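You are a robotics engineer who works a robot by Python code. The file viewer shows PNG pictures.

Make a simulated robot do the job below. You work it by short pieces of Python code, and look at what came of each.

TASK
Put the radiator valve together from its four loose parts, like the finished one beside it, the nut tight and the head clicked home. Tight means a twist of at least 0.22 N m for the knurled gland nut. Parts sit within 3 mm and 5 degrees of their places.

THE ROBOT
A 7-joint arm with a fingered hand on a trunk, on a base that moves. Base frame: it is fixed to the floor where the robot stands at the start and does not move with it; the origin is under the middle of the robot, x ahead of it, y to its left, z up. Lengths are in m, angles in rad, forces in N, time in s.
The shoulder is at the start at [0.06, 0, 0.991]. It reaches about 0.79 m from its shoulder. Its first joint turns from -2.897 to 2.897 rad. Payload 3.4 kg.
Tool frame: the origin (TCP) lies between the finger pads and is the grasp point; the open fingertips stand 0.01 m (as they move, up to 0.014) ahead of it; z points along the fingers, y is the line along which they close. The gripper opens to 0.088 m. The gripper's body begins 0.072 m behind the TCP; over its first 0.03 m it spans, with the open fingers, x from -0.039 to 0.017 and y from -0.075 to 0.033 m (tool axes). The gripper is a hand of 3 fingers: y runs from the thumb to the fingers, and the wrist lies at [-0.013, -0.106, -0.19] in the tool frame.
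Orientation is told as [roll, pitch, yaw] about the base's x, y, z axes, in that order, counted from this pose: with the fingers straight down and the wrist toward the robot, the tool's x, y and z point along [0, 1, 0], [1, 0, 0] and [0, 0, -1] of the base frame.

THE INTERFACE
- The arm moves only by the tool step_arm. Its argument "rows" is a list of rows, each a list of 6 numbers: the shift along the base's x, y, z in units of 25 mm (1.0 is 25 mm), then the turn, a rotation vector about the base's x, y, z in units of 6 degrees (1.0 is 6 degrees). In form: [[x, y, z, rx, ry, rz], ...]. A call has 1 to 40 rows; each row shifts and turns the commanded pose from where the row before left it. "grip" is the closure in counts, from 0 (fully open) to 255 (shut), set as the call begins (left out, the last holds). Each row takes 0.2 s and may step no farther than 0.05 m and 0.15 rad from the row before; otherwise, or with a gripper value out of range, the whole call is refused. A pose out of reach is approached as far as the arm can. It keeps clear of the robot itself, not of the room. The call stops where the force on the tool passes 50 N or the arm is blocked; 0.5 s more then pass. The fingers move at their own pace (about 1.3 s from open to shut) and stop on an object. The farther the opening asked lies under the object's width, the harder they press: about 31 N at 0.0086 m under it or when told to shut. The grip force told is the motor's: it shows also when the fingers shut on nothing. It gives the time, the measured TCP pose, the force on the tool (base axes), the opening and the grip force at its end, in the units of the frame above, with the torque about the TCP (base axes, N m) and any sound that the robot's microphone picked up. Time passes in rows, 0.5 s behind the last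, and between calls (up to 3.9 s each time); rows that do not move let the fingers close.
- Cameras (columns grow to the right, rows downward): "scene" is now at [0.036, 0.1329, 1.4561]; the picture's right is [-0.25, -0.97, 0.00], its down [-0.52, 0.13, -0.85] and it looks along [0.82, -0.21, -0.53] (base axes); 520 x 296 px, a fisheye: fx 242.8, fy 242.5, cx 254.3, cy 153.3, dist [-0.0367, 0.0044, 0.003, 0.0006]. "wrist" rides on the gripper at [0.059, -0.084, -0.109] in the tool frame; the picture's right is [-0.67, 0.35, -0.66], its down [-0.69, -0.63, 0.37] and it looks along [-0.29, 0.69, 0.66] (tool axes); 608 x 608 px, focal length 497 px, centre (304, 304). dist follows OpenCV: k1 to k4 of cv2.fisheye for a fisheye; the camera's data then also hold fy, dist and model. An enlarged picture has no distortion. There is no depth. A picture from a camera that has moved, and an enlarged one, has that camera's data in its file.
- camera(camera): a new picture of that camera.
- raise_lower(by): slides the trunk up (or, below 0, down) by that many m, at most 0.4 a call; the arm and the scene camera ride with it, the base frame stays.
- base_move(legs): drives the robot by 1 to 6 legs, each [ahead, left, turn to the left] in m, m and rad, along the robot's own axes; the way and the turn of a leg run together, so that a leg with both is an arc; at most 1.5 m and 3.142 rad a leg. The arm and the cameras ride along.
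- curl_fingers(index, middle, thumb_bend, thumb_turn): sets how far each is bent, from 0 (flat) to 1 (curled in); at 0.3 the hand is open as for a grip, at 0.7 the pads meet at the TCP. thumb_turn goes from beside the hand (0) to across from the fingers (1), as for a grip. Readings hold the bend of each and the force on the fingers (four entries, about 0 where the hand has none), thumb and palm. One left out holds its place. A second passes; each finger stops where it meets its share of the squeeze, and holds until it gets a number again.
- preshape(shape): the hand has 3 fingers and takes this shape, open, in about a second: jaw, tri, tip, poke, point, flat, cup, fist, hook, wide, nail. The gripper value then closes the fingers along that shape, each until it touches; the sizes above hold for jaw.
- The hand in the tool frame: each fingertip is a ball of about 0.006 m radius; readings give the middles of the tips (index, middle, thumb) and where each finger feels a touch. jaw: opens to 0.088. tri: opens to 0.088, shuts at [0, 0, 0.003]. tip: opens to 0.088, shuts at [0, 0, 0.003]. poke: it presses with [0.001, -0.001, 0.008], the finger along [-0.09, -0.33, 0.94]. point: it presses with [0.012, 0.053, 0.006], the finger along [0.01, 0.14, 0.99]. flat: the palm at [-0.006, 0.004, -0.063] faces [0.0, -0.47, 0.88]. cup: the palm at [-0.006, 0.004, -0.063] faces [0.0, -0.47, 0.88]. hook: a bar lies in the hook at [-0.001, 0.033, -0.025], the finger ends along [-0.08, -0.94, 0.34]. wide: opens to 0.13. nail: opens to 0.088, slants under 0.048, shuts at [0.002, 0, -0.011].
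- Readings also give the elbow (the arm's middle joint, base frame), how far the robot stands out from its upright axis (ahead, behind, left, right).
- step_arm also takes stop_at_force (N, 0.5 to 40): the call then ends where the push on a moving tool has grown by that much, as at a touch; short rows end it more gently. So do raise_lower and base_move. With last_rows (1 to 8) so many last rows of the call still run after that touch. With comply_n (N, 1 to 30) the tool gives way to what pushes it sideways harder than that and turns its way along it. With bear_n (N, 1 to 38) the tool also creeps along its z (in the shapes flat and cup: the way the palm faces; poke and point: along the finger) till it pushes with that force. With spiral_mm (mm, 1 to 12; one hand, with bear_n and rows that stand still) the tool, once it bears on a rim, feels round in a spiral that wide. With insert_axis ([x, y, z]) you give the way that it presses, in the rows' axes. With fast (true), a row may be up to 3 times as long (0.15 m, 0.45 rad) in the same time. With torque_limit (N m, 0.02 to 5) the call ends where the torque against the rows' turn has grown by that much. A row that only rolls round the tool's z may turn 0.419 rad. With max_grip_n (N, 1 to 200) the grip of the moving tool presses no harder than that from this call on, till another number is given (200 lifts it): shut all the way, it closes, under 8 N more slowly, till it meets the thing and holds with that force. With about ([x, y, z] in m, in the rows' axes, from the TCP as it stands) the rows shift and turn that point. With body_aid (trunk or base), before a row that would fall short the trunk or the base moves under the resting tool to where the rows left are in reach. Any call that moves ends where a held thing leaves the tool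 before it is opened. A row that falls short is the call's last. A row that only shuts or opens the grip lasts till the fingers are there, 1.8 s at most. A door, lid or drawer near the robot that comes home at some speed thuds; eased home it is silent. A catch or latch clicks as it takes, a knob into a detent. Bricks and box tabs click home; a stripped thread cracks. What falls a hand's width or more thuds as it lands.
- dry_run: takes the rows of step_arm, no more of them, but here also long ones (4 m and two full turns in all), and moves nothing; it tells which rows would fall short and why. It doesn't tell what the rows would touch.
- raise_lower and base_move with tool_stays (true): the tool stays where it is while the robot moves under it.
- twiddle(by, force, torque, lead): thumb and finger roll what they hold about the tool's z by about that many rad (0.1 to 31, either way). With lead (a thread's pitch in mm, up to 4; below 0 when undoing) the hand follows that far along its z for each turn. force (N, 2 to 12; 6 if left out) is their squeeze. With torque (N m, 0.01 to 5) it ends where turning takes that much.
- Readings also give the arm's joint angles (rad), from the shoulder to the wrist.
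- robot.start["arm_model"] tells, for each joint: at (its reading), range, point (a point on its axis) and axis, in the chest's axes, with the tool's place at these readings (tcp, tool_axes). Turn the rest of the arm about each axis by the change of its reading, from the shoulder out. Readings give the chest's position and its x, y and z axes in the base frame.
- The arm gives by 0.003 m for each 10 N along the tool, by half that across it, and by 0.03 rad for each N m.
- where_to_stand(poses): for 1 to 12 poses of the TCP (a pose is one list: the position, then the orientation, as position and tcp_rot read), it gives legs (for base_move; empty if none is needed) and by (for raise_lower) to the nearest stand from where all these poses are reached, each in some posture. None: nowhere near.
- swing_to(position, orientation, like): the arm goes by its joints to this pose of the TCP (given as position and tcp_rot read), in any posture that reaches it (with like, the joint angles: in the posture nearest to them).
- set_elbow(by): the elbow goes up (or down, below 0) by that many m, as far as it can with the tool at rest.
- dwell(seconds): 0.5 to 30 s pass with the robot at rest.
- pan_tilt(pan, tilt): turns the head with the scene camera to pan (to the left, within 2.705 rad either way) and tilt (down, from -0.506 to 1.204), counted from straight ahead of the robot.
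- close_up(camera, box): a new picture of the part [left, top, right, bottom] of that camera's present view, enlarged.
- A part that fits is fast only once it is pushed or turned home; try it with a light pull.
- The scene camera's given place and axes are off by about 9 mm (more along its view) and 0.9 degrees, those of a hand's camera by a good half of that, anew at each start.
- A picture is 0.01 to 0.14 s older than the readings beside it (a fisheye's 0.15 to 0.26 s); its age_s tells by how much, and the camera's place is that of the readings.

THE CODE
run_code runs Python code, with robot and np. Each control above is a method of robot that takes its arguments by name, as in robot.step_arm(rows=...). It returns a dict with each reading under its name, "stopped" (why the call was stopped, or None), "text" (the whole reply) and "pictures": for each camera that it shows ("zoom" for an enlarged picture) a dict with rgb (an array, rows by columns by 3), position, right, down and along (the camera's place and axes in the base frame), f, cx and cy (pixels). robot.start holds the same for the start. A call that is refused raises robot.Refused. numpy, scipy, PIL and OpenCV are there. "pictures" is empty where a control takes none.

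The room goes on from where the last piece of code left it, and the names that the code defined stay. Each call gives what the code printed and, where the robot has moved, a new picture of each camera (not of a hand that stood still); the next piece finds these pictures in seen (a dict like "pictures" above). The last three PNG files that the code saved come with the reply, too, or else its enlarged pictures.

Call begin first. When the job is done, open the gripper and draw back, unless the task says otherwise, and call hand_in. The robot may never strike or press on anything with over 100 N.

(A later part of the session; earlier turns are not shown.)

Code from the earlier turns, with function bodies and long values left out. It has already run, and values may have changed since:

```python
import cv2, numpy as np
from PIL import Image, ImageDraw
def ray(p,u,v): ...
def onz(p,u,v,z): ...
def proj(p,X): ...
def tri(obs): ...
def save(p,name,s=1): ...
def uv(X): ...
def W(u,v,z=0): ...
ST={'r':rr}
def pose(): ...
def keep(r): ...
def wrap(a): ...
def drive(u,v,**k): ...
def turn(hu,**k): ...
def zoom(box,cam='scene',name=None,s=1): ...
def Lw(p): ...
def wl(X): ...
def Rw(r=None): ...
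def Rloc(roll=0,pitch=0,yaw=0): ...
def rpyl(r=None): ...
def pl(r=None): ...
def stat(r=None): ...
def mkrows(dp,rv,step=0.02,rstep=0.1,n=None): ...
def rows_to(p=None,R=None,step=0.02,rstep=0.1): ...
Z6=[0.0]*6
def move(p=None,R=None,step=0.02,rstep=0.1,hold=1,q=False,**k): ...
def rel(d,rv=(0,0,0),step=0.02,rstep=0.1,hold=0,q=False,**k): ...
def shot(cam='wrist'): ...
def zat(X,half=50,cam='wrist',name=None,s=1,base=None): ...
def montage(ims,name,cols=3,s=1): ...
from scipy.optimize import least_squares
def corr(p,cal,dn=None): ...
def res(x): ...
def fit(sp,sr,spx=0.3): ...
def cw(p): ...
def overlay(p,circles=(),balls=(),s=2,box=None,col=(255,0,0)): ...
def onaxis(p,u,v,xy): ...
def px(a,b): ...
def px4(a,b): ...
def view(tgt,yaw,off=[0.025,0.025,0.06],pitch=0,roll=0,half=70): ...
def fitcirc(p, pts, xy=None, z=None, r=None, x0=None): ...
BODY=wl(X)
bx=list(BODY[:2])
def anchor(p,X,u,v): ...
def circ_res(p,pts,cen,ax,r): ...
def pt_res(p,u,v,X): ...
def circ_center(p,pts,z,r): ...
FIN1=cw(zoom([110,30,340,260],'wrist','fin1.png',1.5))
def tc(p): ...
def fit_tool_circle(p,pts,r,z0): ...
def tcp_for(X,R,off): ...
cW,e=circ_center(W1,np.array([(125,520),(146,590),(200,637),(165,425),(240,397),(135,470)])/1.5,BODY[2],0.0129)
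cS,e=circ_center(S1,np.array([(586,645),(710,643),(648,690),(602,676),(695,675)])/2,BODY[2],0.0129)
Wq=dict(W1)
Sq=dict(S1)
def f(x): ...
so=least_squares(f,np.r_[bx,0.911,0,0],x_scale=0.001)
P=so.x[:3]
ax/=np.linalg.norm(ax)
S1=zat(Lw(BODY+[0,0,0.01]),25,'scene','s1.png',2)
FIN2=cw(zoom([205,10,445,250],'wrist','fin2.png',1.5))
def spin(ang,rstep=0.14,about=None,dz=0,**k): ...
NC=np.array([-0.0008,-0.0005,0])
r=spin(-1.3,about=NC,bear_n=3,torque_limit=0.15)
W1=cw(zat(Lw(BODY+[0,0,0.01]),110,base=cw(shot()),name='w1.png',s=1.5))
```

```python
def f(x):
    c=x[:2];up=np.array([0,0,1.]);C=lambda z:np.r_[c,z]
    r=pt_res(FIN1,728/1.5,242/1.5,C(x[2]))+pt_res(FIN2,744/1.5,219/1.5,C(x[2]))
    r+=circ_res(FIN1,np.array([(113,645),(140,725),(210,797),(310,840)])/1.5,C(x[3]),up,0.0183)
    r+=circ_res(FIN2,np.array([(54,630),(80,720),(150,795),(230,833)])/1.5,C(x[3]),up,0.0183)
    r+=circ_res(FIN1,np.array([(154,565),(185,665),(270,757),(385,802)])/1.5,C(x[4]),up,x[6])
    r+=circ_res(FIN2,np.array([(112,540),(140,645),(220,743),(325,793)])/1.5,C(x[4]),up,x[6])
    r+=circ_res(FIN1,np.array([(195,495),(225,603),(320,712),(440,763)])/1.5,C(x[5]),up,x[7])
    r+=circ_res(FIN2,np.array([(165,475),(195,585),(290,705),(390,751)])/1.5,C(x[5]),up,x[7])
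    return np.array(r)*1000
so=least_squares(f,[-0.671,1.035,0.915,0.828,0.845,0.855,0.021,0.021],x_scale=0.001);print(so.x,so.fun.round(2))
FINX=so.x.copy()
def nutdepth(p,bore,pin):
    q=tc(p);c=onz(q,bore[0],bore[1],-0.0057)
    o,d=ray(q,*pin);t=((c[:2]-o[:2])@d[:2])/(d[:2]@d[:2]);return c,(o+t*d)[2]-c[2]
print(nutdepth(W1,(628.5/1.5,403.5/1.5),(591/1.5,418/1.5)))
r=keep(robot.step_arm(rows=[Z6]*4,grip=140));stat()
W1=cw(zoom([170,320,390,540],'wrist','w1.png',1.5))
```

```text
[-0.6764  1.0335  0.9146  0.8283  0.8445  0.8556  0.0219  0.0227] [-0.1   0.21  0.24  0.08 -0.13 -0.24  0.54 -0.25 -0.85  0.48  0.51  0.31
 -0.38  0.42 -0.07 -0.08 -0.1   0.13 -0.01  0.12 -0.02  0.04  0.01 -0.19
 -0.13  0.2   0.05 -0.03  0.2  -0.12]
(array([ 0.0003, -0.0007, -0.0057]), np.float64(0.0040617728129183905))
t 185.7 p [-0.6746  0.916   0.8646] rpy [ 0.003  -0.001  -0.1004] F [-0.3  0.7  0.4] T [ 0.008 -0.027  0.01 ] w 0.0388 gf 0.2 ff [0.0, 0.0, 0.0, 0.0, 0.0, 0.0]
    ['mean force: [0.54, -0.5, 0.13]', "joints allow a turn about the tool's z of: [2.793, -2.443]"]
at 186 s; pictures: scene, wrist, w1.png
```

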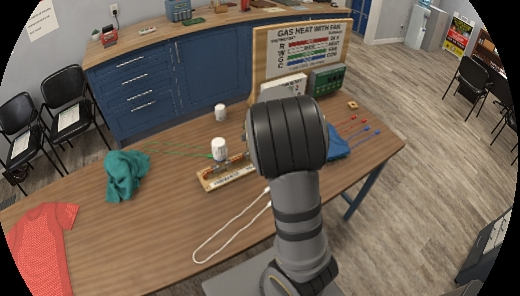

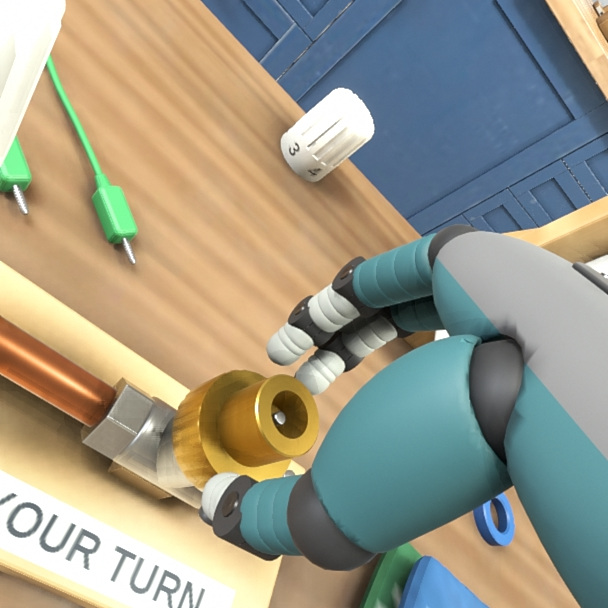

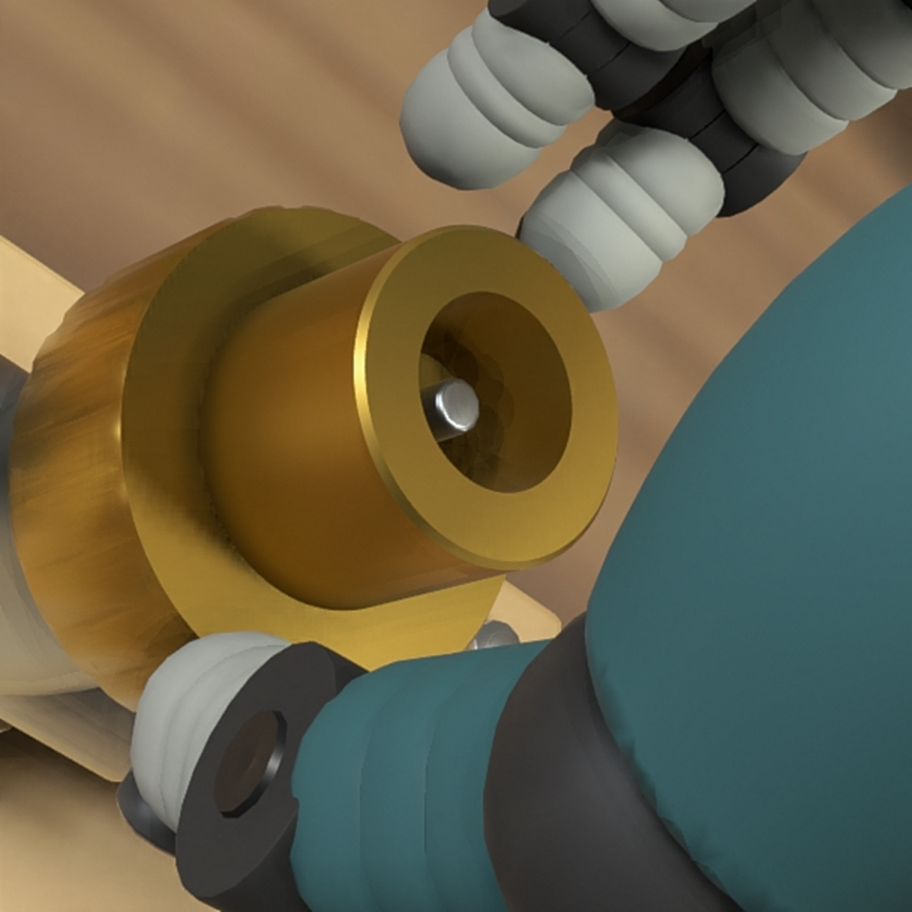

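```python
NC=np.array([-0.001,-0.0005,0])
AX=np.array([-0.6748,0.9160])
def back(yaw,z,grip=140):
    R=Rloc(0,0,yaw);p=tcp_for(list(AX)+[z],R,NC)
    y0=rpyl()[2]
    spin_q(yaw-y0,grip=grip)
    move(p,R,hold=2,q=True)
def spin_q(ang,**k):
    n=int(np.ceil(abs(ang)/0.145))
    rows=[[0,0,0,0,0,float(ang/n/np.radians(6))]]*n
    return keep(robot.step_arm(rows=rows,about=[float(a) for a in Rw()@NC],**k))
back(1.7,0.8635);stat();print(ST['r']['joint angles'])
za=zoom([170,320,390,540],'wrist')
r=keep(robot.step_arm(rows=[Z6]*5,grip=210));stat();print(r['fingertips'])
r=spin(-2.2,about=NC,bear_n=2,torque_limit=0.15)
zb=zoom([170,320,390,540],'wrist')
montage([za['rgb'],zb['rgb']],'m.png',2,1.3)
```

```text
t 189.4 p [-0.6753  0.9165  0.8619] rpy [ 0.     -0.003   1.7026] F [-0.7 -0.7  0.2] T [ 0.    0.   -0.01] w 0.039 gf 0.1 ff [0.0, 0.0, 0.0, 0.0, 0.0, 0.1]
    ['mean force: [-0.07, 0.15, 0.29]', "joints allow a turn about the tool's z of: [4.538, -0.698]"]
[0.312, 0.895, -0.339, 1.063, 0.744, 1.682, -2.37]
t 191.4 p [-0.6752  0.9151  0.8619] rpy [ 0.     -0.004   1.6986] F [-2.2 -2.1 -0.2] T [ 0.062 -0.011 -0.04 ] w 0.0194 gf 13.7 ff [5.0, 3.0, 0.1, 0.0, 10.7, 0.0]
    ['mean force: [0.17, 2.72, 0.29]', 'touch: [[0.003, 0.0115, 0.0038], [-0.0076, 0.0091, 0.0022], [-0.0006, -0.0125, 0.0018]]', "joints allow a turn about the tool's z of: [4.538, -0.698]"]
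[[0.0047, 0.0142, 0.0034], [-0.0089, 0.0137, 0.0019], [0.0011, -0.0152, 0.0017]]
t 195.3 p [-0.6718  0.9165  0.8614] rpy [ 0.005   0.     -0.5006] F [-1.4 -2.   0.6] T [0.018 0.013 0.02 ] w 0.0177 gf 4.9 ff [2.6, 2.6, 0.1, 0.1, 5.0, 0.0]
    ['touch: [[0.0037, 0.0111, 0.003], [-0.0065, 0.0095, 0.0033], [-0.0001, -0.0103, 0.0026]]', "joints allow a turn about the tool's z of: [2.443, -2.793]"]
at 195 s; pictures: scene, wrist, m.png
```

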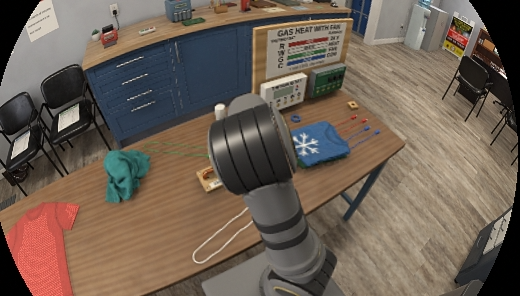

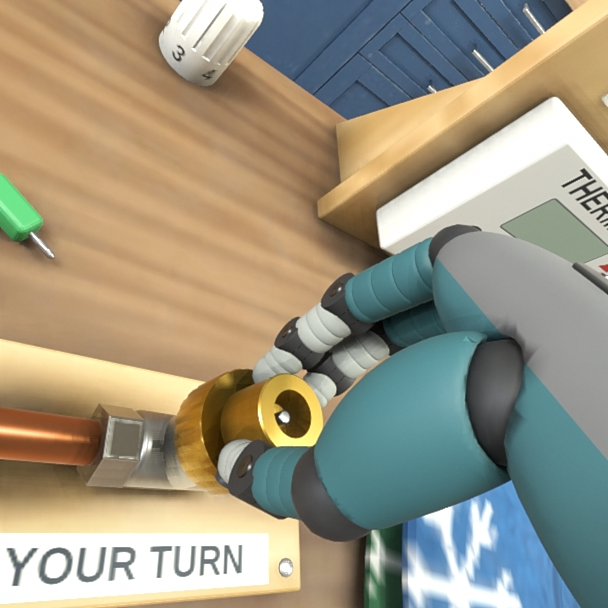

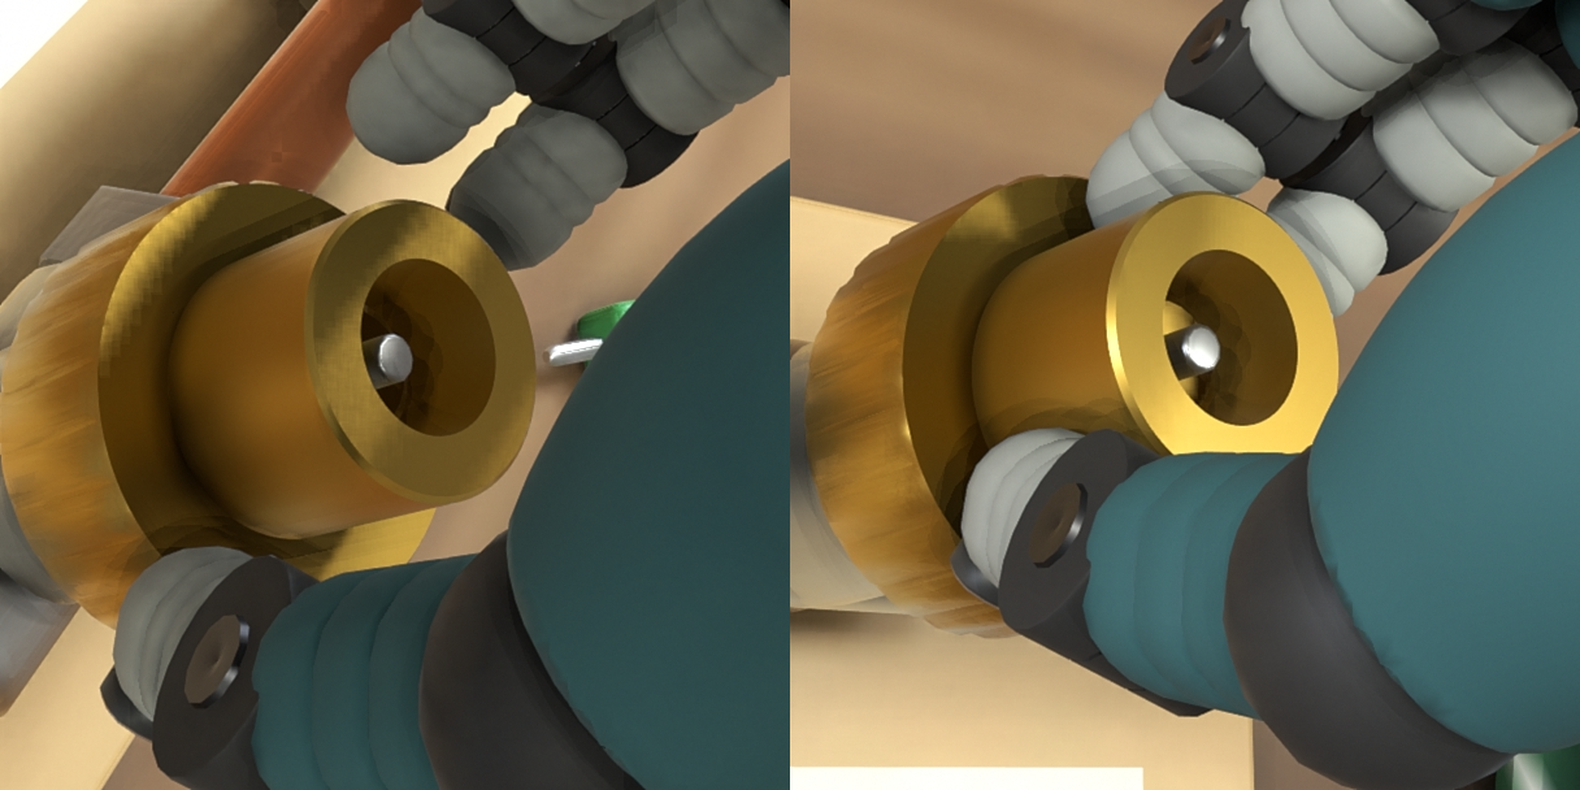

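```python
AX=np.array([-0.6742,0.9160])
keep(robot.step_arm(rows=[Z6]*4,grip=105))
zk=0.8465;pics=[];total=3.5
def stroke(y0=1.7,ang=-2.0,grip=178,tl=0.15):
    global zk,total
    back(y0,zk,grip=105)
    r=keep(robot.step_arm(rows=[Z6]*5,grip=grip));stat()
    ya=rpyl()[2]
    r=spin(ang,about=NC,dz=ang/(2*np.pi)*0.002,torque_limit=tl)
    d=ya-rpyl()[2];total+=d;zk-=d/(2*np.pi)*0.002
    pics.append(zoom([190,310,370,490],'wrist')['rgb'])
    return r
for i in range(3):
    r=stroke()
    if r['stopped']: break
    keep(robot.step_arm(rows=[Z6]*4,grip=105))
print(total,zk)
montage(pics,'m.png',3)
```

```text
t 204.0 p [-0.6758  0.9168  0.8478] rpy [0.001  0.002  1.6956] F [-1.3 -1.7  0. ] T [-0.004  0.014 -0.05 ] w 0.0294 gf 12.2 ff [6.5, 2.6, 0.1, 0.1, 11.6, 0.1]
    ['mean force: [-0.62, 1.97, 0.06]', 'touch: [[0.0029, 0.016, 0.0031], [-0.0093, 0.0154, 0.0026], [0.0, -0.0189, 0.0029]]', "joints allow a turn about the tool's z of: [4.712, -0.873]"]
t 207.6 p [-0.6736  0.9174  0.8486] rpy [ 0.001  -0.007  -0.3004] F [3.3 0.9 0.1] T [ 0.008 -0.049  0.05 ] w 0.0301 gf 12.5 ff [8.1, 4.0, 0.0, 0.1, 8.7, 0.1]
    ['touch: [[0.0042, 0.0173, 0.0042], [-0.0095, 0.0182, 0.003], [-0.0006, -0.018, 0.0022]]', "joints allow a turn about the tool's z of: [2.793, -2.967]"]
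t 215.5 p [-0.6751  0.9166  0.8446] rpy [0.001  0.002  1.6936] F [-0.1 -1.3  0.5] T [-0.022  0.001  0.03 ] w 0.0294 gf 12.6 ff [6.9, 4.3, 0.0, 0.1, 10.8, 0.0]
    ['mean force: [-0.53, 0.89, -0.07]', 'touch: [[0.003, 0.0174, 0.0035], [-0.007, 0.0165, 0.0031], [0.0009, -0.0186, 0.0017]]', "joints allow a turn about the tool's z of: [4.712, -0.873]"]
t 219.1 p [-0.6733  0.9154  0.8442] rpy [ 0.004  -0.002  -0.2994] F [ 1.3 -1.2  0.5] T [-0.009  0.005  0.05 ] w 0.0293 gf 10.0 ff [7.9, 5.5, 0.0, 0.1, 9.7, 0.0]
    ['touch: [[0.0036, 0.0172, 0.0029], [-0.0069, 0.0182, 0.003], [0.0013, -0.0182, 0.0018]]', "joints allow a turn about the tool's z of: [2.793, -2.967]"]
t 226.8 p [-0.676   0.9161  0.8445] rpy [0.004  0.     1.7006] F [-0.4  0.5 -0.3] T [0.   0.   0.01] w 0.0293 gf 6.9 ff [5.2, 3.4, 0.1, 0.1, 7.5, 0.1]
    ['mean force: [0.22, 0.45, 0.0]', 'touch: [[0.0034, 0.0189, 0.003], [-0.0078, 0.0173, 0.0035], [0.0003, -0.0194, 0.0026]]', "joints allow a turn about the tool's z of: [4.712, -0.873]"]
t 230.6 p [-0.6738  0.9162  0.8447] rpy [ 0.      0.004  -0.3014] F [ 1.3  1.4 -0.4] T [-0.009  0.005  0.01 ] w 0.0302 gf 10.4 ff [7.1, 3.6, 0.0, 0.0, 8.7, 0.0]
    ['touch: [[0.0053, 0.0176, 0.0029], [-0.0071, 0.0181, 0.0039], [0.0, -0.0195, 0.0017]]', "joints allow a turn about the tool's z of: [2.618, -2.793]"]
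9.491 0.844593005471873
at 233 s; pictures: scene, wrist, m.png
```

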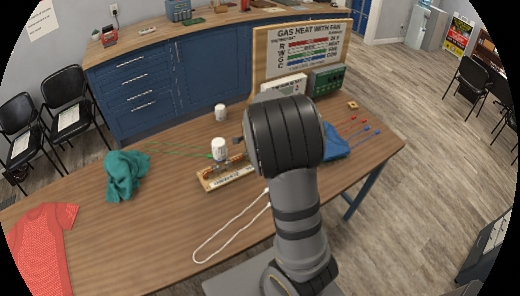

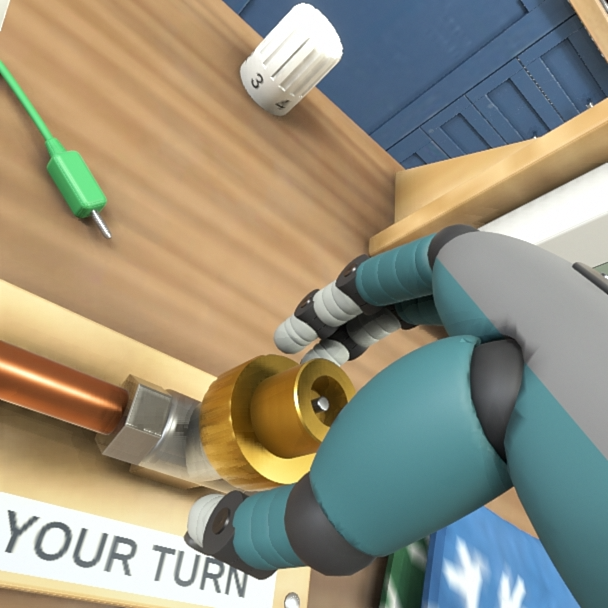

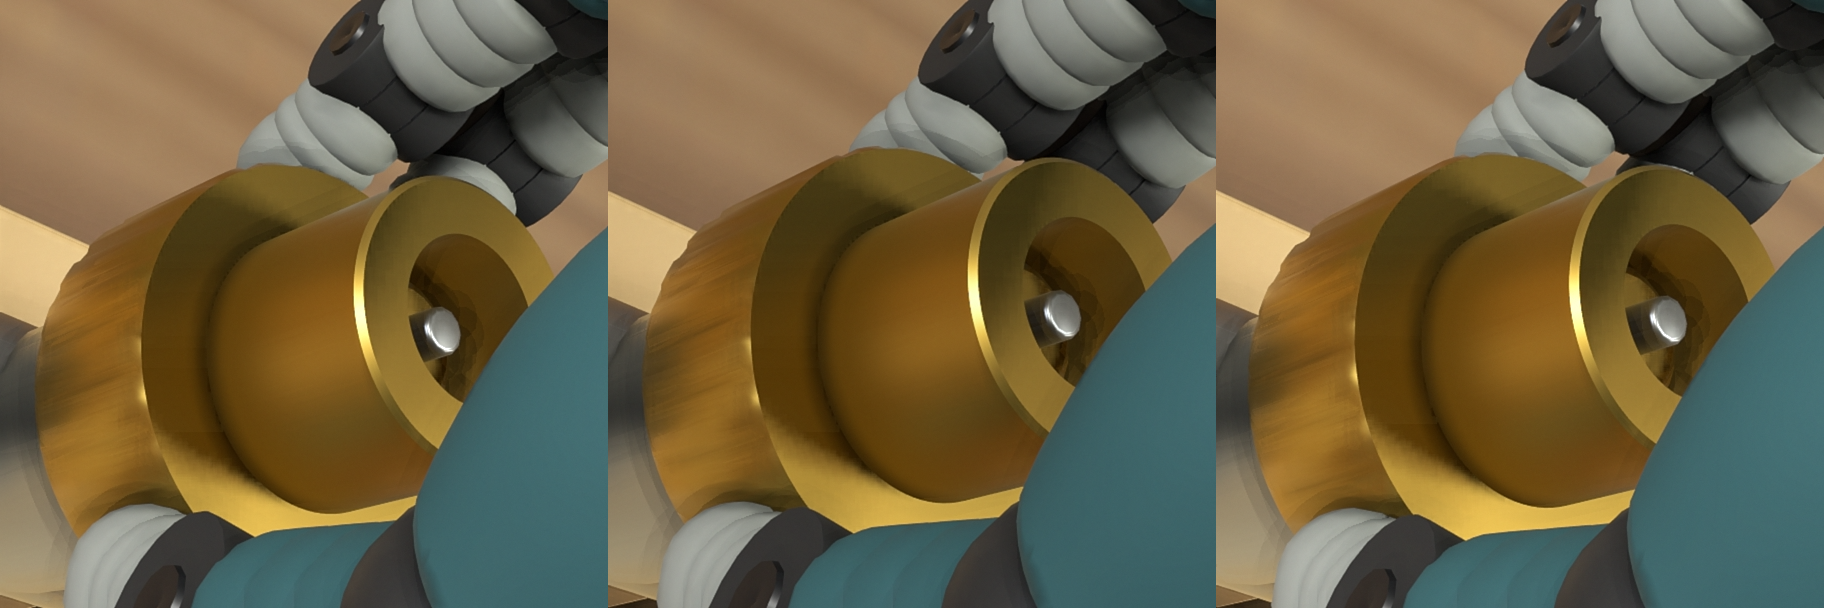

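```python
pics=[]
def stroke(y0=1.7,ang=-2.0,grip=181,tl=0.15):
    global zk,total
    back(y0,zk,grip=105)
    r=keep(robot.step_arm(rows=[Z6]*5,grip=grip));stat()
    ya=rpyl()[2]
    r=spin(ang,rstep=0.12,about=NC,dz=ang/(2*np.pi)*0.0015,torque_limit=tl)
    d=ya-rpyl()[2];total+=d;zk-=d/(2*np.pi)*0.0015
    pics.append(zoom([190,310,370,490],'wrist')['rgb'])
    return r
for i in range(4):
    r=stroke()
    if r['stopped']: break
    keep(robot.step_arm(rows=[Z6]*4,grip=105))
print(total,zk)
montage(pics,'m.png',2)
```

```text
t 238.6 p [-0.6748  0.9173  0.8452] rpy [-0.003  -0.006   1.7016] F [ 1.8 -1.2 -0.1] T [-0.013  0.018 -0.03 ] w 0.03 gf 11.1 ff [5.9, 3.3, 0.0, 0.0, 9.8, 0.0]
    ['mean force: [-1.16, 0.7, -0.13]', 'touch: [[0.0052, 0.0168, 0.0032], [-0.0073, 0.0161, 0.0028], [0.0007, -0.0194, 0.0021]]', "joints allow a turn about the tool's z of: [4.712, -1.047]"]
t 242.5 p [-0.6732  0.9149  0.844 ] rpy [ 0.002  -0.005  -0.3024] F [ 1.6 -1.7  0.2] T [-0.032 -0.039 -0.01 ] w 0.03 gf 15.4 ff [9.8, 5.8, 0.0, 0.0, 13.2, 0.0]
    ['touch: [[0.0045, 0.0166, 0.0028], [-0.0081, 0.0168, 0.0029], [-0.0005, -0.0186, 0.0026]]', "joints allow a turn about the tool's z of: [2.793, -2.793]"]
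t 250.3 p [-0.6757  0.9158  0.8427] rpy [0.     0.     1.7016] F [-3.1 -1.8  0.6] T [-0.009  0.005 -0.05 ] w 0.03 gf 14.9 ff [7.8, 3.1, 0.0, 0.0, 12.8, 0.1]
    ['mean force: [-0.47, 2.07, 0.04]', 'touch: [[0.0039, 0.0177, 0.0033], [-0.009, 0.0179, 0.0029], [-0.001, -0.0194, 0.0018]]', "joints allow a turn about the tool's z of: [4.712, -0.873]"]
t 254.2 p [-0.6727  0.917   0.8446] rpy [ 0.008  -0.001  -0.3004] F [-0.5  3.3  0. ] T [-0.009  0.005  0.03 ] w 0.0295 gf 14.5 ff [7.7, 4.1, 0.0, 0.0, 13.4, 0.1]
    ['touch: [[0.0046, 0.0163, 0.0031], [-0.0083, 0.0166, 0.0034], [-0.001, -0.0187, 0.0022]]', "joints allow a turn about the tool's z of: [2.618, -2.793]"]
t 262.4 p [-0.6754  0.9162  0.8439] rpy [0.003  0.002  1.6966] F [-1.8 -0.5 -0.2] T [ 0.045  0.021 -0.03 ] w 0.0298 gf 17.9 ff [8.8, 5.3, 0.0, 0.0, 15.1, 0.1]
    ['mean force: [0.16, 1.28, 0.05]', 'touch: [[0.004, 0.0162, 0.0024], [-0.0098, 0.0174, 0.0034], [0.0004, -0.0186, 0.0027]]', "joints allow a turn about the tool's z of: [4.712, -0.873]"]
t 266.3 p [-0.6733  0.9175  0.8425] rpy [ 0.002  -0.005  -0.2994] F [ 1.6  1.1 -0.6] T [-0.019 -0.058  0.01 ] w 0.0294 gf 13.0 ff [9.0, 5.5, 0.1, 0.0, 11.9, 0.1]
    ['touch: [[0.003, 0.0166, 0.0034], [-0.0098, 0.0175, 0.0031], [0.0002, -0.018, 0.003]]', "joints allow a turn about the tool's z of: [2.793, -2.967]"]
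t 274.5 p [-0.6756  0.9167  0.8429] rpy [-0.001  -0.002   1.6956] F [-0.3 -2.3 -0.1] T [ 0.014  0.004 -0.01 ] w 0.0303 gf 17.7 ff [8.0, 4.9, 0.1, 0.1, 14.2, 0.1]
    ['mean force: [-0.67, 1.68, 0.11]', 'touch: [[0.0039, 0.0159, 0.0029], [-0.0068, 0.0165, 0.0029], [-0.0002, -0.0203, 0.0014]]', "joints allow a turn about the tool's z of: [4.712, -1.047]"]
t 278.5 p [-0.6738  0.9176  0.8437] rpy [ 0.001  -0.003  -0.3054] F [ 5.9 -0.9  0.2] T [-0.028 -0.031  0.06 ] w 0.0289 gf 11.9 ff [10.8, 7.6, 0.0, 0.1, 10.6, 0.0]
    ['touch: [[0.0032, 0.0181, 0.0034], [-0.0078, 0.0181, 0.0041], [0.0001, -0.0179, 0.002]]', "joints allow a turn about the tool's z of: [0.0, -2.967]"]
17.494 0.8426824299575264
at 281 s; pictures: scene, wrist, m.png
```

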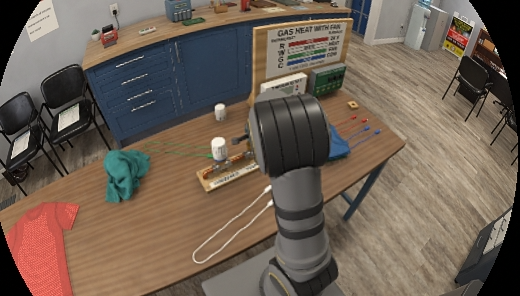

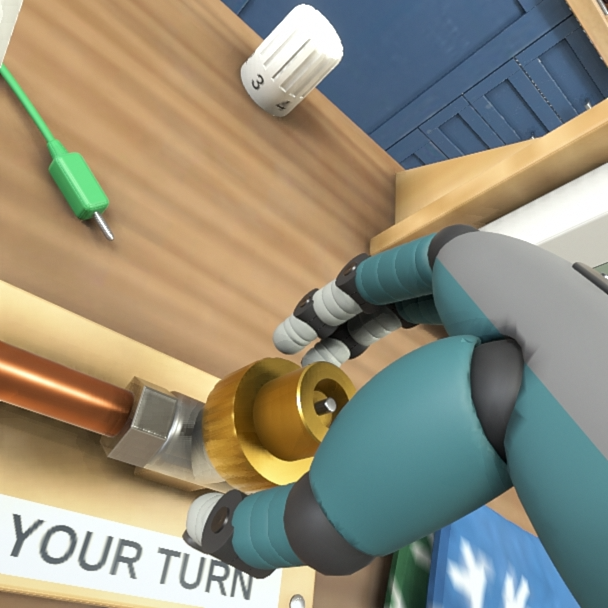

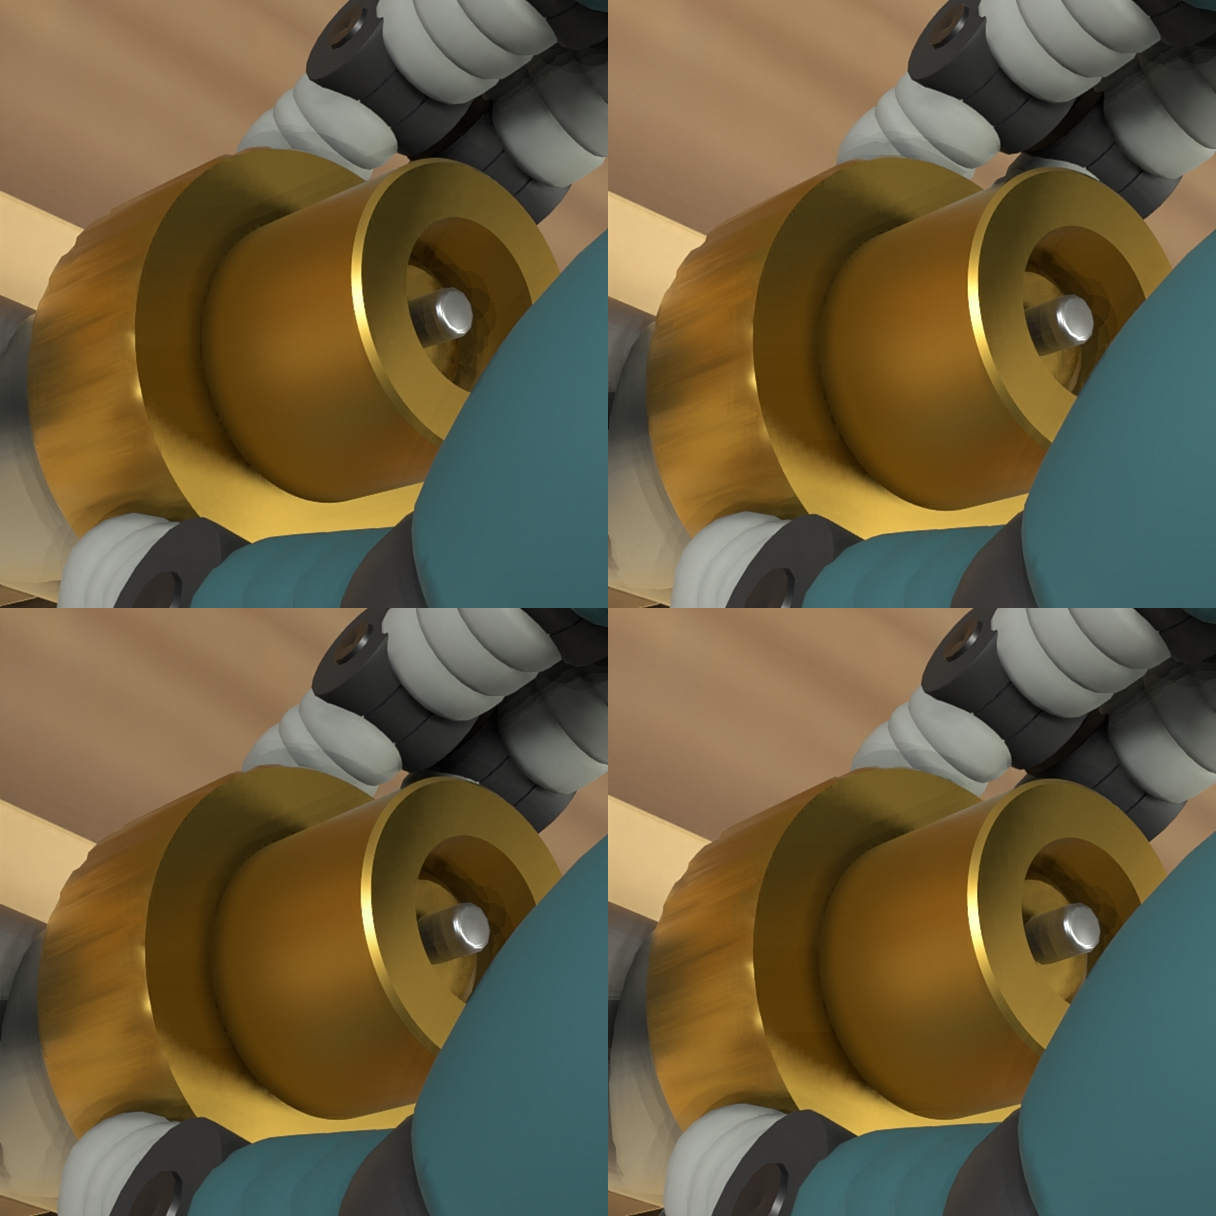

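```python
pics=[]
for i in range(4):
    r=stroke()
    if r['stopped']: break
    keep(robot.step_arm(rows=[Z6]*4,grip=105))
print(total,zk)
montage(pics,'m.png',2)
```

```text
t 287.3 p [-0.6762  0.9155  0.8418] rpy [0.002  0.     1.6996] F [ 0.4 -4.6 -0.3] T [ 0.018 -0.009  0.   ] w 0.0312 gf 20.9 ff [7.7, 3.2, 0.0, 0.1, 13.8, 0.0]
    ['mean force: [-2.04, 2.76, -0.12]', 'touch: [[0.0039, 0.0162, 0.0028], [-0.0066, 0.0159, 0.0021], [0.0, -0.0203, 0.0018]]', "joints allow a turn about the tool's z of: [1.92, -1.047]"]
t 291.3 p [-0.6744  0.9178  0.8417] rpy [ 0.     -0.005  -0.2984] F [ 2.7 -4.6 -0.3] T [-0.01 -0.04  0.1 ] w 0.0297 gf 15.1 ff [10.0, 6.1, 0.0, 0.0, 13.1, 0.0]
    ['touch: [[0.0039, 0.0177, 0.0031], [-0.0082, 0.018, 0.0034], [-0.0003, -0.0179, 0.0018]]', "joints allow a turn about the tool's z of: [0.0, -2.967]"]
t 300.1 p [-0.6747  0.9145  0.841 ] rpy [0.002  0.     1.6996] F [ 0.8 -1.8  0.1] T [ 0.022 -0.001  0.08 ] w 0.0305 gf 17.9 ff [8.8, 5.9, 0.0, 0.0, 16.0, 0.0]
    ['mean force: [-1.62, 1.13, -0.09]', 'touch: [[0.0044, 0.018, 0.0031], [-0.0082, 0.0166, 0.0029], [0.0006, -0.0189, 0.0026]]', "joints allow a turn about the tool's z of: [1.92, -0.873]"]
STOPPED: stopped in row 6: the torque grew by the amount asked; the commanded pose is now the measured one
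t 302.1 p [-0.676   0.9161  0.8413] rpy [0.004  0.001  1.0796] F [-0.3 -1.1  0.5] T [ 0.035 -0.019  0.1  ] w 0.0298 gf 15.9 ff [8.3, 5.5, 0.0, 0.0, 13.2, 0.1]
    ['touch: [[0.0045, 0.0166, 0.0021], [-0.0082, 0.0185, 0.0031], [-0.0009, -0.0185, 0.0018]]', "joints allow a turn about the tool's z of: [4.189, -1.571]", 'stopped in row 6: the torque grew by the amount asked; the commanded pose is now the measured one']
20.112000000000002 0.8420574284960045
at 302 s; pictures: scene, wrist, m.png
```

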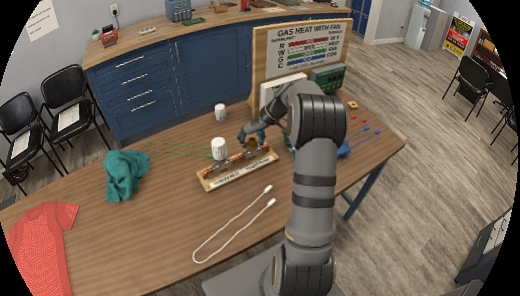

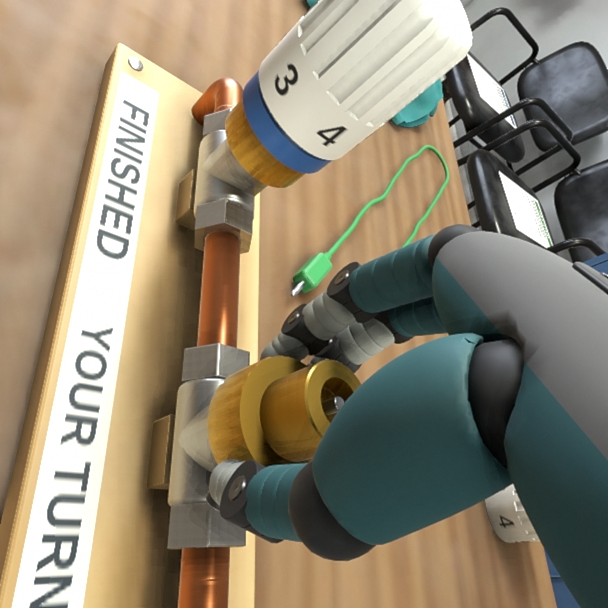

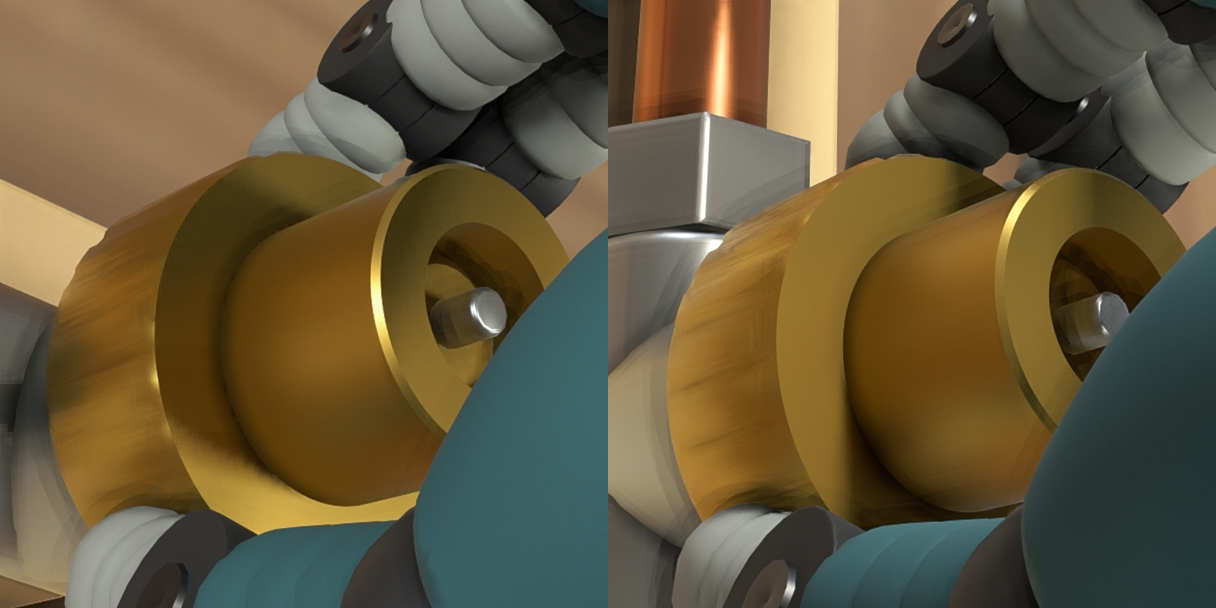

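```python
def tq(n=4):
    T=[];F=[]
    for i in range(n):
        r=keep(robot.dwell(seconds=0.5));T.append(wl(r['wrist_torque']));F.append(wl(r['mean force']))
    return np.mean(T,0),np.mean(F,0)
r=keep(robot.step_arm(rows=[Z6]*5,grip=192));stat()
print(tq())
for i in range(10):
    rows=[[0,0,0,0,0,-0.025/np.radians(6)]]*2
    r=keep(robot.step_arm(rows=rows,about=[float(a) for a in Rw()@NC],torque_limit=0.15))
    t1=wl(r['wrist_torque'])[2]
    T,F=tq(3);print(round(rpyl()[2],3),round(t1,3),T,F,ST['r']['finger forces'],ST['r']['gripper_force'],[l for l in r['text'].split('\n') if 'sound' in l or 'heard' in l])
    if T[2]>0.28 or r['stopped']: break
```

```text
t 303.7 p [-0.6761  0.9163  0.8415] rpy [0.004  0.001  1.0816] F [-1.5  1.7  1.1] T [0.009 0.018 0.12 ] w 0.0279 gf 21.7 ff [10.6, 7.3, 0.0, 0.0, 16.2, 0.0]
    ['mean force: [1.2, 0.83, 0.47]', 'touch: [[0.0036, 0.0165, 0.0024], [-0.0093, 0.0179, 0.003], [0.0003, -0.0186, 0.002]]', "joints allow a turn about the tool's z of: [4.189, -1.571]"]
(array([ 0.0187, -0.0128,  0.115 ]), array([-2.3219,  1.1875,  0.645 ]))
1.032 0.11 [-0.0088  0.0047  0.1767] [-3.3811  1.7354  0.0733] [11.6, 8.5, 0.1, 0.0, 18.0, 0.0] 18.4 []
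0.983 0.21 [0.0316 0.0096 0.2333] [-2.923   2.0842  0.0867] [11.2, 8.0, 0.1, 0.0, 16.7, 0.0] 18.5 []
0.933 0.23 [-0.01    0.0167  0.2433] [-2.424   1.6103  0.48  ] [10.9, 8.1, 0.0, 0.0, 16.8, 0.0] 18.4 []
0.885 0.23 [0.0094 0.0176 0.26  ] [-3.0168  1.696   0.2267] [10.9, 8.3, 0.0, 0.1, 17.1, 0.1] 19.0 []
0.835 0.26 [0.0067 0.0267 0.2767] [-4.3336  3.0519  0.0667] [12.7, 9.4, 0.1, 0.0, 19.5, 0.0] 20.0 []
0.79 0.28 [ 0.0131 -0.0108  0.27  ] [-2.3653  3.4981  0.03  ] [12.9, 10.2, 0.0, 0.0, 19.1, 0.0] 20.9 []
0.736 0.33 [0.0273 0.0157 0.3067] [-2.5716  3.3664  0.0433] [12.8, 9.6, 0.0, 0.0, 18.6, 0.1] 20.4 []
at 322 s; pictures: scene, wrist
```

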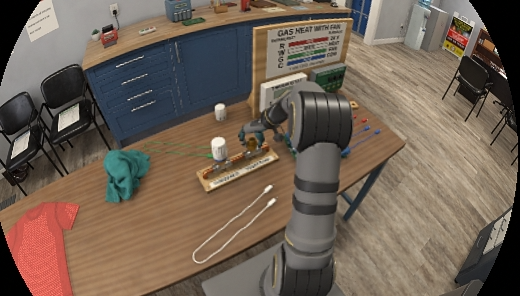

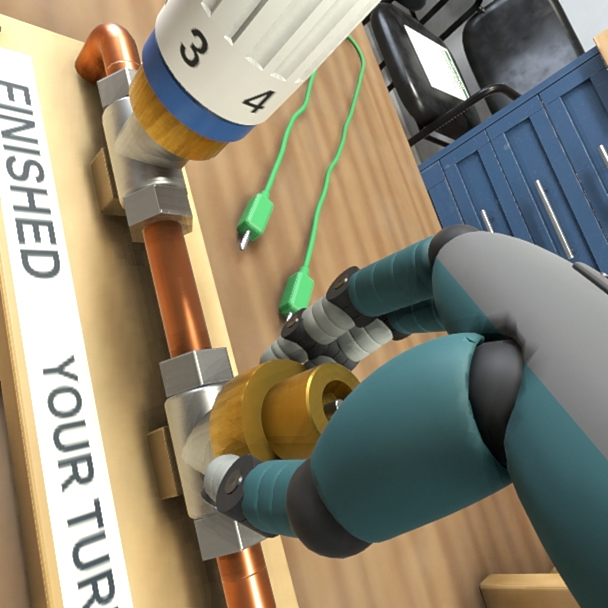

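```python
rows=[[0,0,0,0,0,-0.025/np.radians(6)]]*3
r=keep(robot.step_arm(rows=rows,about=[float(a) for a in Rw()@NC],torque_limit=0.1));stat()
print(tq(10))
r=keep(robot.step_arm(rows=[Z6]*5,grip=105));stat()
print(tq(6))
rel([0,0,0.05],step=0.008,hold=2)
move(None,Rloc(0,0,1.1),hold=2)
w=cw(shot())
W1=cw(zat(Lw(BODY+[0,0,0.01]),80,base=w))
ax2=[-0.6745,0.916]
Image.fromarray(overlay(W1,[(ax2+[BODY[2]+0.027],0.0015),(ax2+[0.8283+0.0346],0.0069),(ax2+[0.8283+0.0169],0.0183),(ax2+[0.8283],0.0183)],s=1.5)).save('o.png')
S1=zat(Lw(BODY+[0,0.05,0.01]),28,'scene','s1.png',2)
```

```text
t 323.1 p [-0.677   0.9184  0.8411] rpy [0.014  0.001  0.6646] F [-4.7  4.8  0.3] T [0.014 0.026 0.33 ] w 0.0267 gf 19.0 ff [12.9, 10.2, 0.0, 0.0, 20.0, 0.1]
    ['touch: [[0.0048, 0.0168, 0.0031], [-0.008, 0.0181, 0.0028], [0.0001, -0.0178, 0.0029]]', "joints allow a turn about the tool's z of: [0.873, -1.92]"]
(array([0.0146, 0.0104, 0.302 ]), array([-3.7001,  4.093 ,  0.087 ]))
t 330.5 p [-0.6764  0.9185  0.8418] rpy [0.013  0.001  0.6626] F [ 0.3 -0.1  0.7] T [ 0.013 -0.018  0.   ] w 0.0525 gf 0.0 ff [0.0, 0.1, 0.0, 0.0, 0.1, 0.0]
    ['mean force: [1.07, -0.27, -0.02]', "joints allow a turn about the tool's z of: [0.873, -2.094]"]
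(array([0.0023, 0.0007, 0.005 ]), array([ 0.1242, -0.0681, -0.0667]))
t 335.4 p [-0.6752  0.9166  0.8912] rpy [0.011  0.     0.6536] F [ 0.4 -0.3  0.1] T [0.014 0.004 0.02 ] w 0.0525 gf 0.0 ff [0.0, 0.0, 0.1, 0.0, 0.1, 0.1]
    ['mean force: [0.03, 0.19, -0.05]', "joints allow a turn about the tool's z of: [0.873, -1.571]"]
t 336.9 p [-0.6753  0.9167  0.8912] rpy [-0.003   0.003   1.0996] F [-0.   0.4  0.3] T [-0.004  0.014 -0.02 ] w 0.0525 gf 0.1 ff [0.1, 0.0, 0.0, 0.1, 0.0, 0.1]
    ['mean force: [0.66, 0.09, -0.48]', "joints allow a turn about the tool's z of: [1.222, -1.222]"]
at 337 s; pictures: scene, wrist, o.png, s1.png
```

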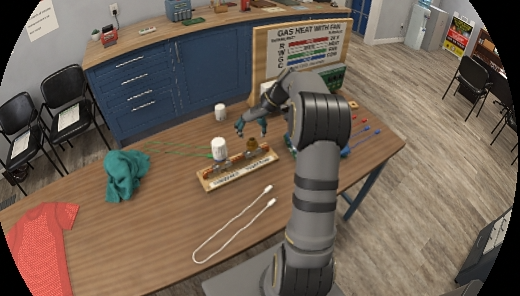

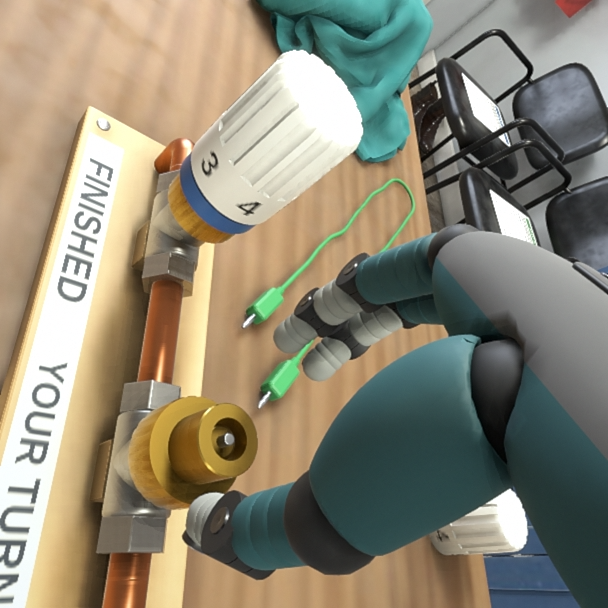

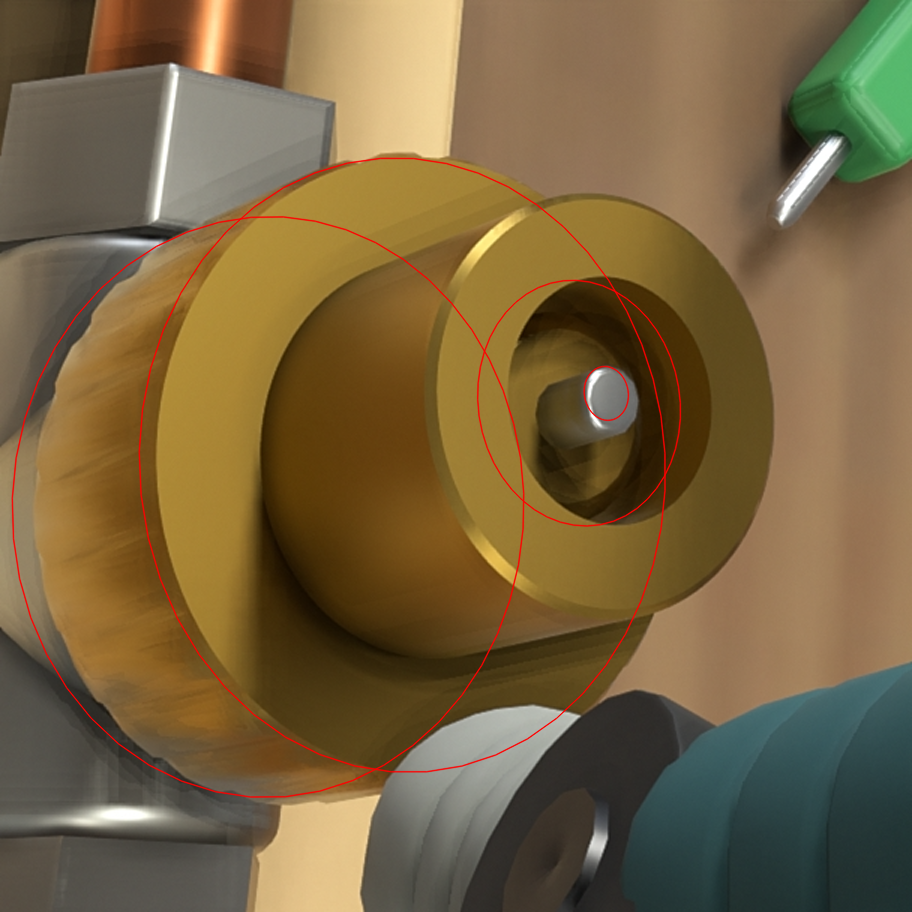

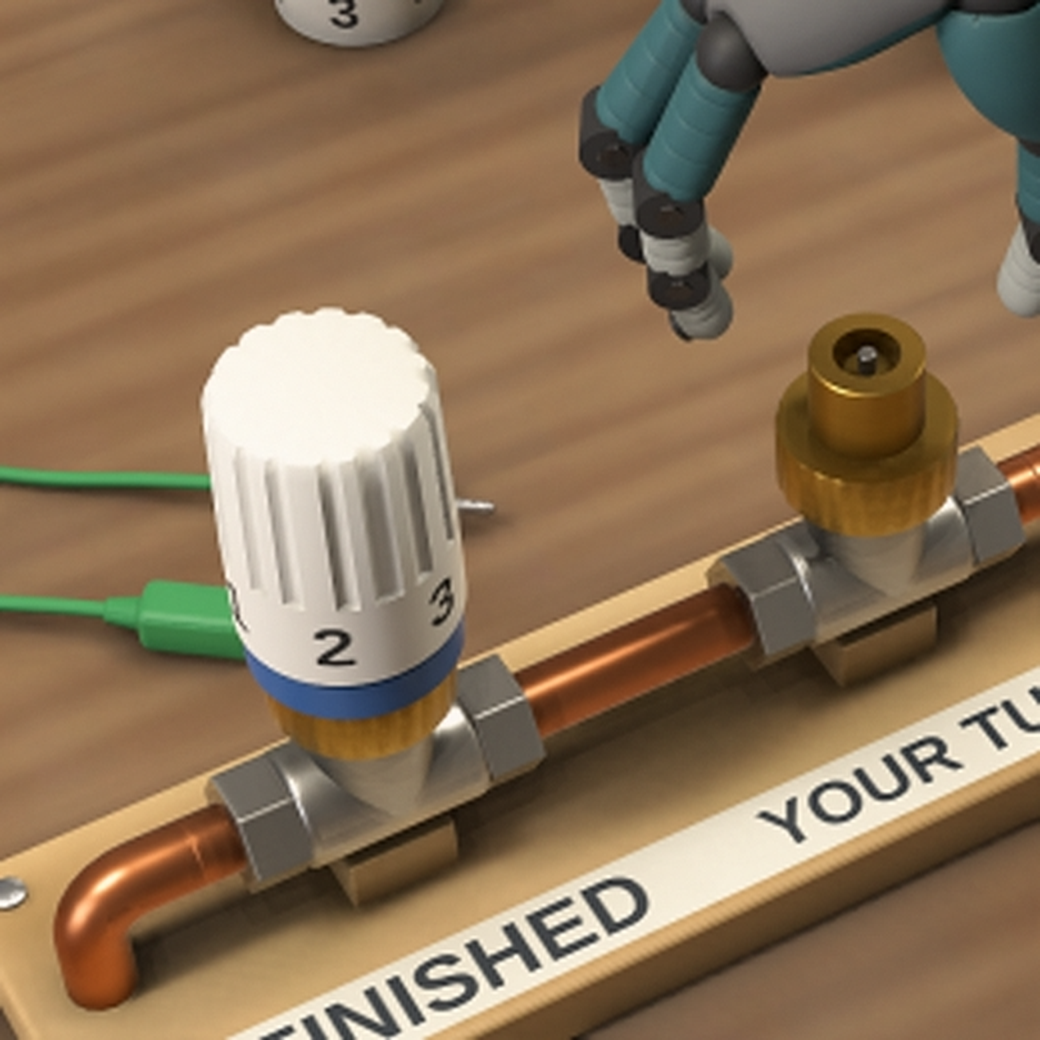

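```python
move([-0.69,0.90,0.96],Rloc(0,0,0.9),q=True)
drive(1.16,-0.70)
stat()
ringL=[-0.555,0.635,0.765]
move([-0.62,0.60,0.90],Rloc(0,0,0.9))
G=[]
G.append(view(ringL,1.3,off=[0.05,0.03,0.085],half=90));g0=cw(shot())
G.append(view(ringL,0.3,off=[0.02,0.075,0.085],half=90));g1=cw(shot())
montage([n['rgb'] for n in G]+[g0['rgb'],g1['rgb']],'m.png',2)
```

```text
at [ 1.1598 -0.6923  0.    ] -3.127
t 340.7 p [-0.6781  0.54    0.9593] rpy [-0.003  -0.007   0.8986] F [0.1 0.3 0.4] T [-0.026  0.014 -0.02 ] w 0.0525 gf 0.1 ff [0.0, 0.1, 0.0, 0.1, 0.0, 0.1]
t 342.3 p [-0.621   0.601   0.9007] rpy [-0.003   0.004   0.8996] F [0.  0.4 0.6] T [-0.005 -0.009  0.02 ] w 0.0525 gf 0.0 ff [0.0, 0.1, 0.0, 0.0, 0.0, 0.0]
    ["joints allow a turn about the tool's z of: [3.316, -1.047]"]
[-0.5425  0.5938  0.8625] [-0.002  -0.006   1.2106] [-0.515  0.593  0.85 ]
[-0.6186  0.5945  0.849 ] [0.002  0.002  0.2916] [-0.621  0.594  0.85 ]
at 347 s; pictures: scene, wrist, m.png
```

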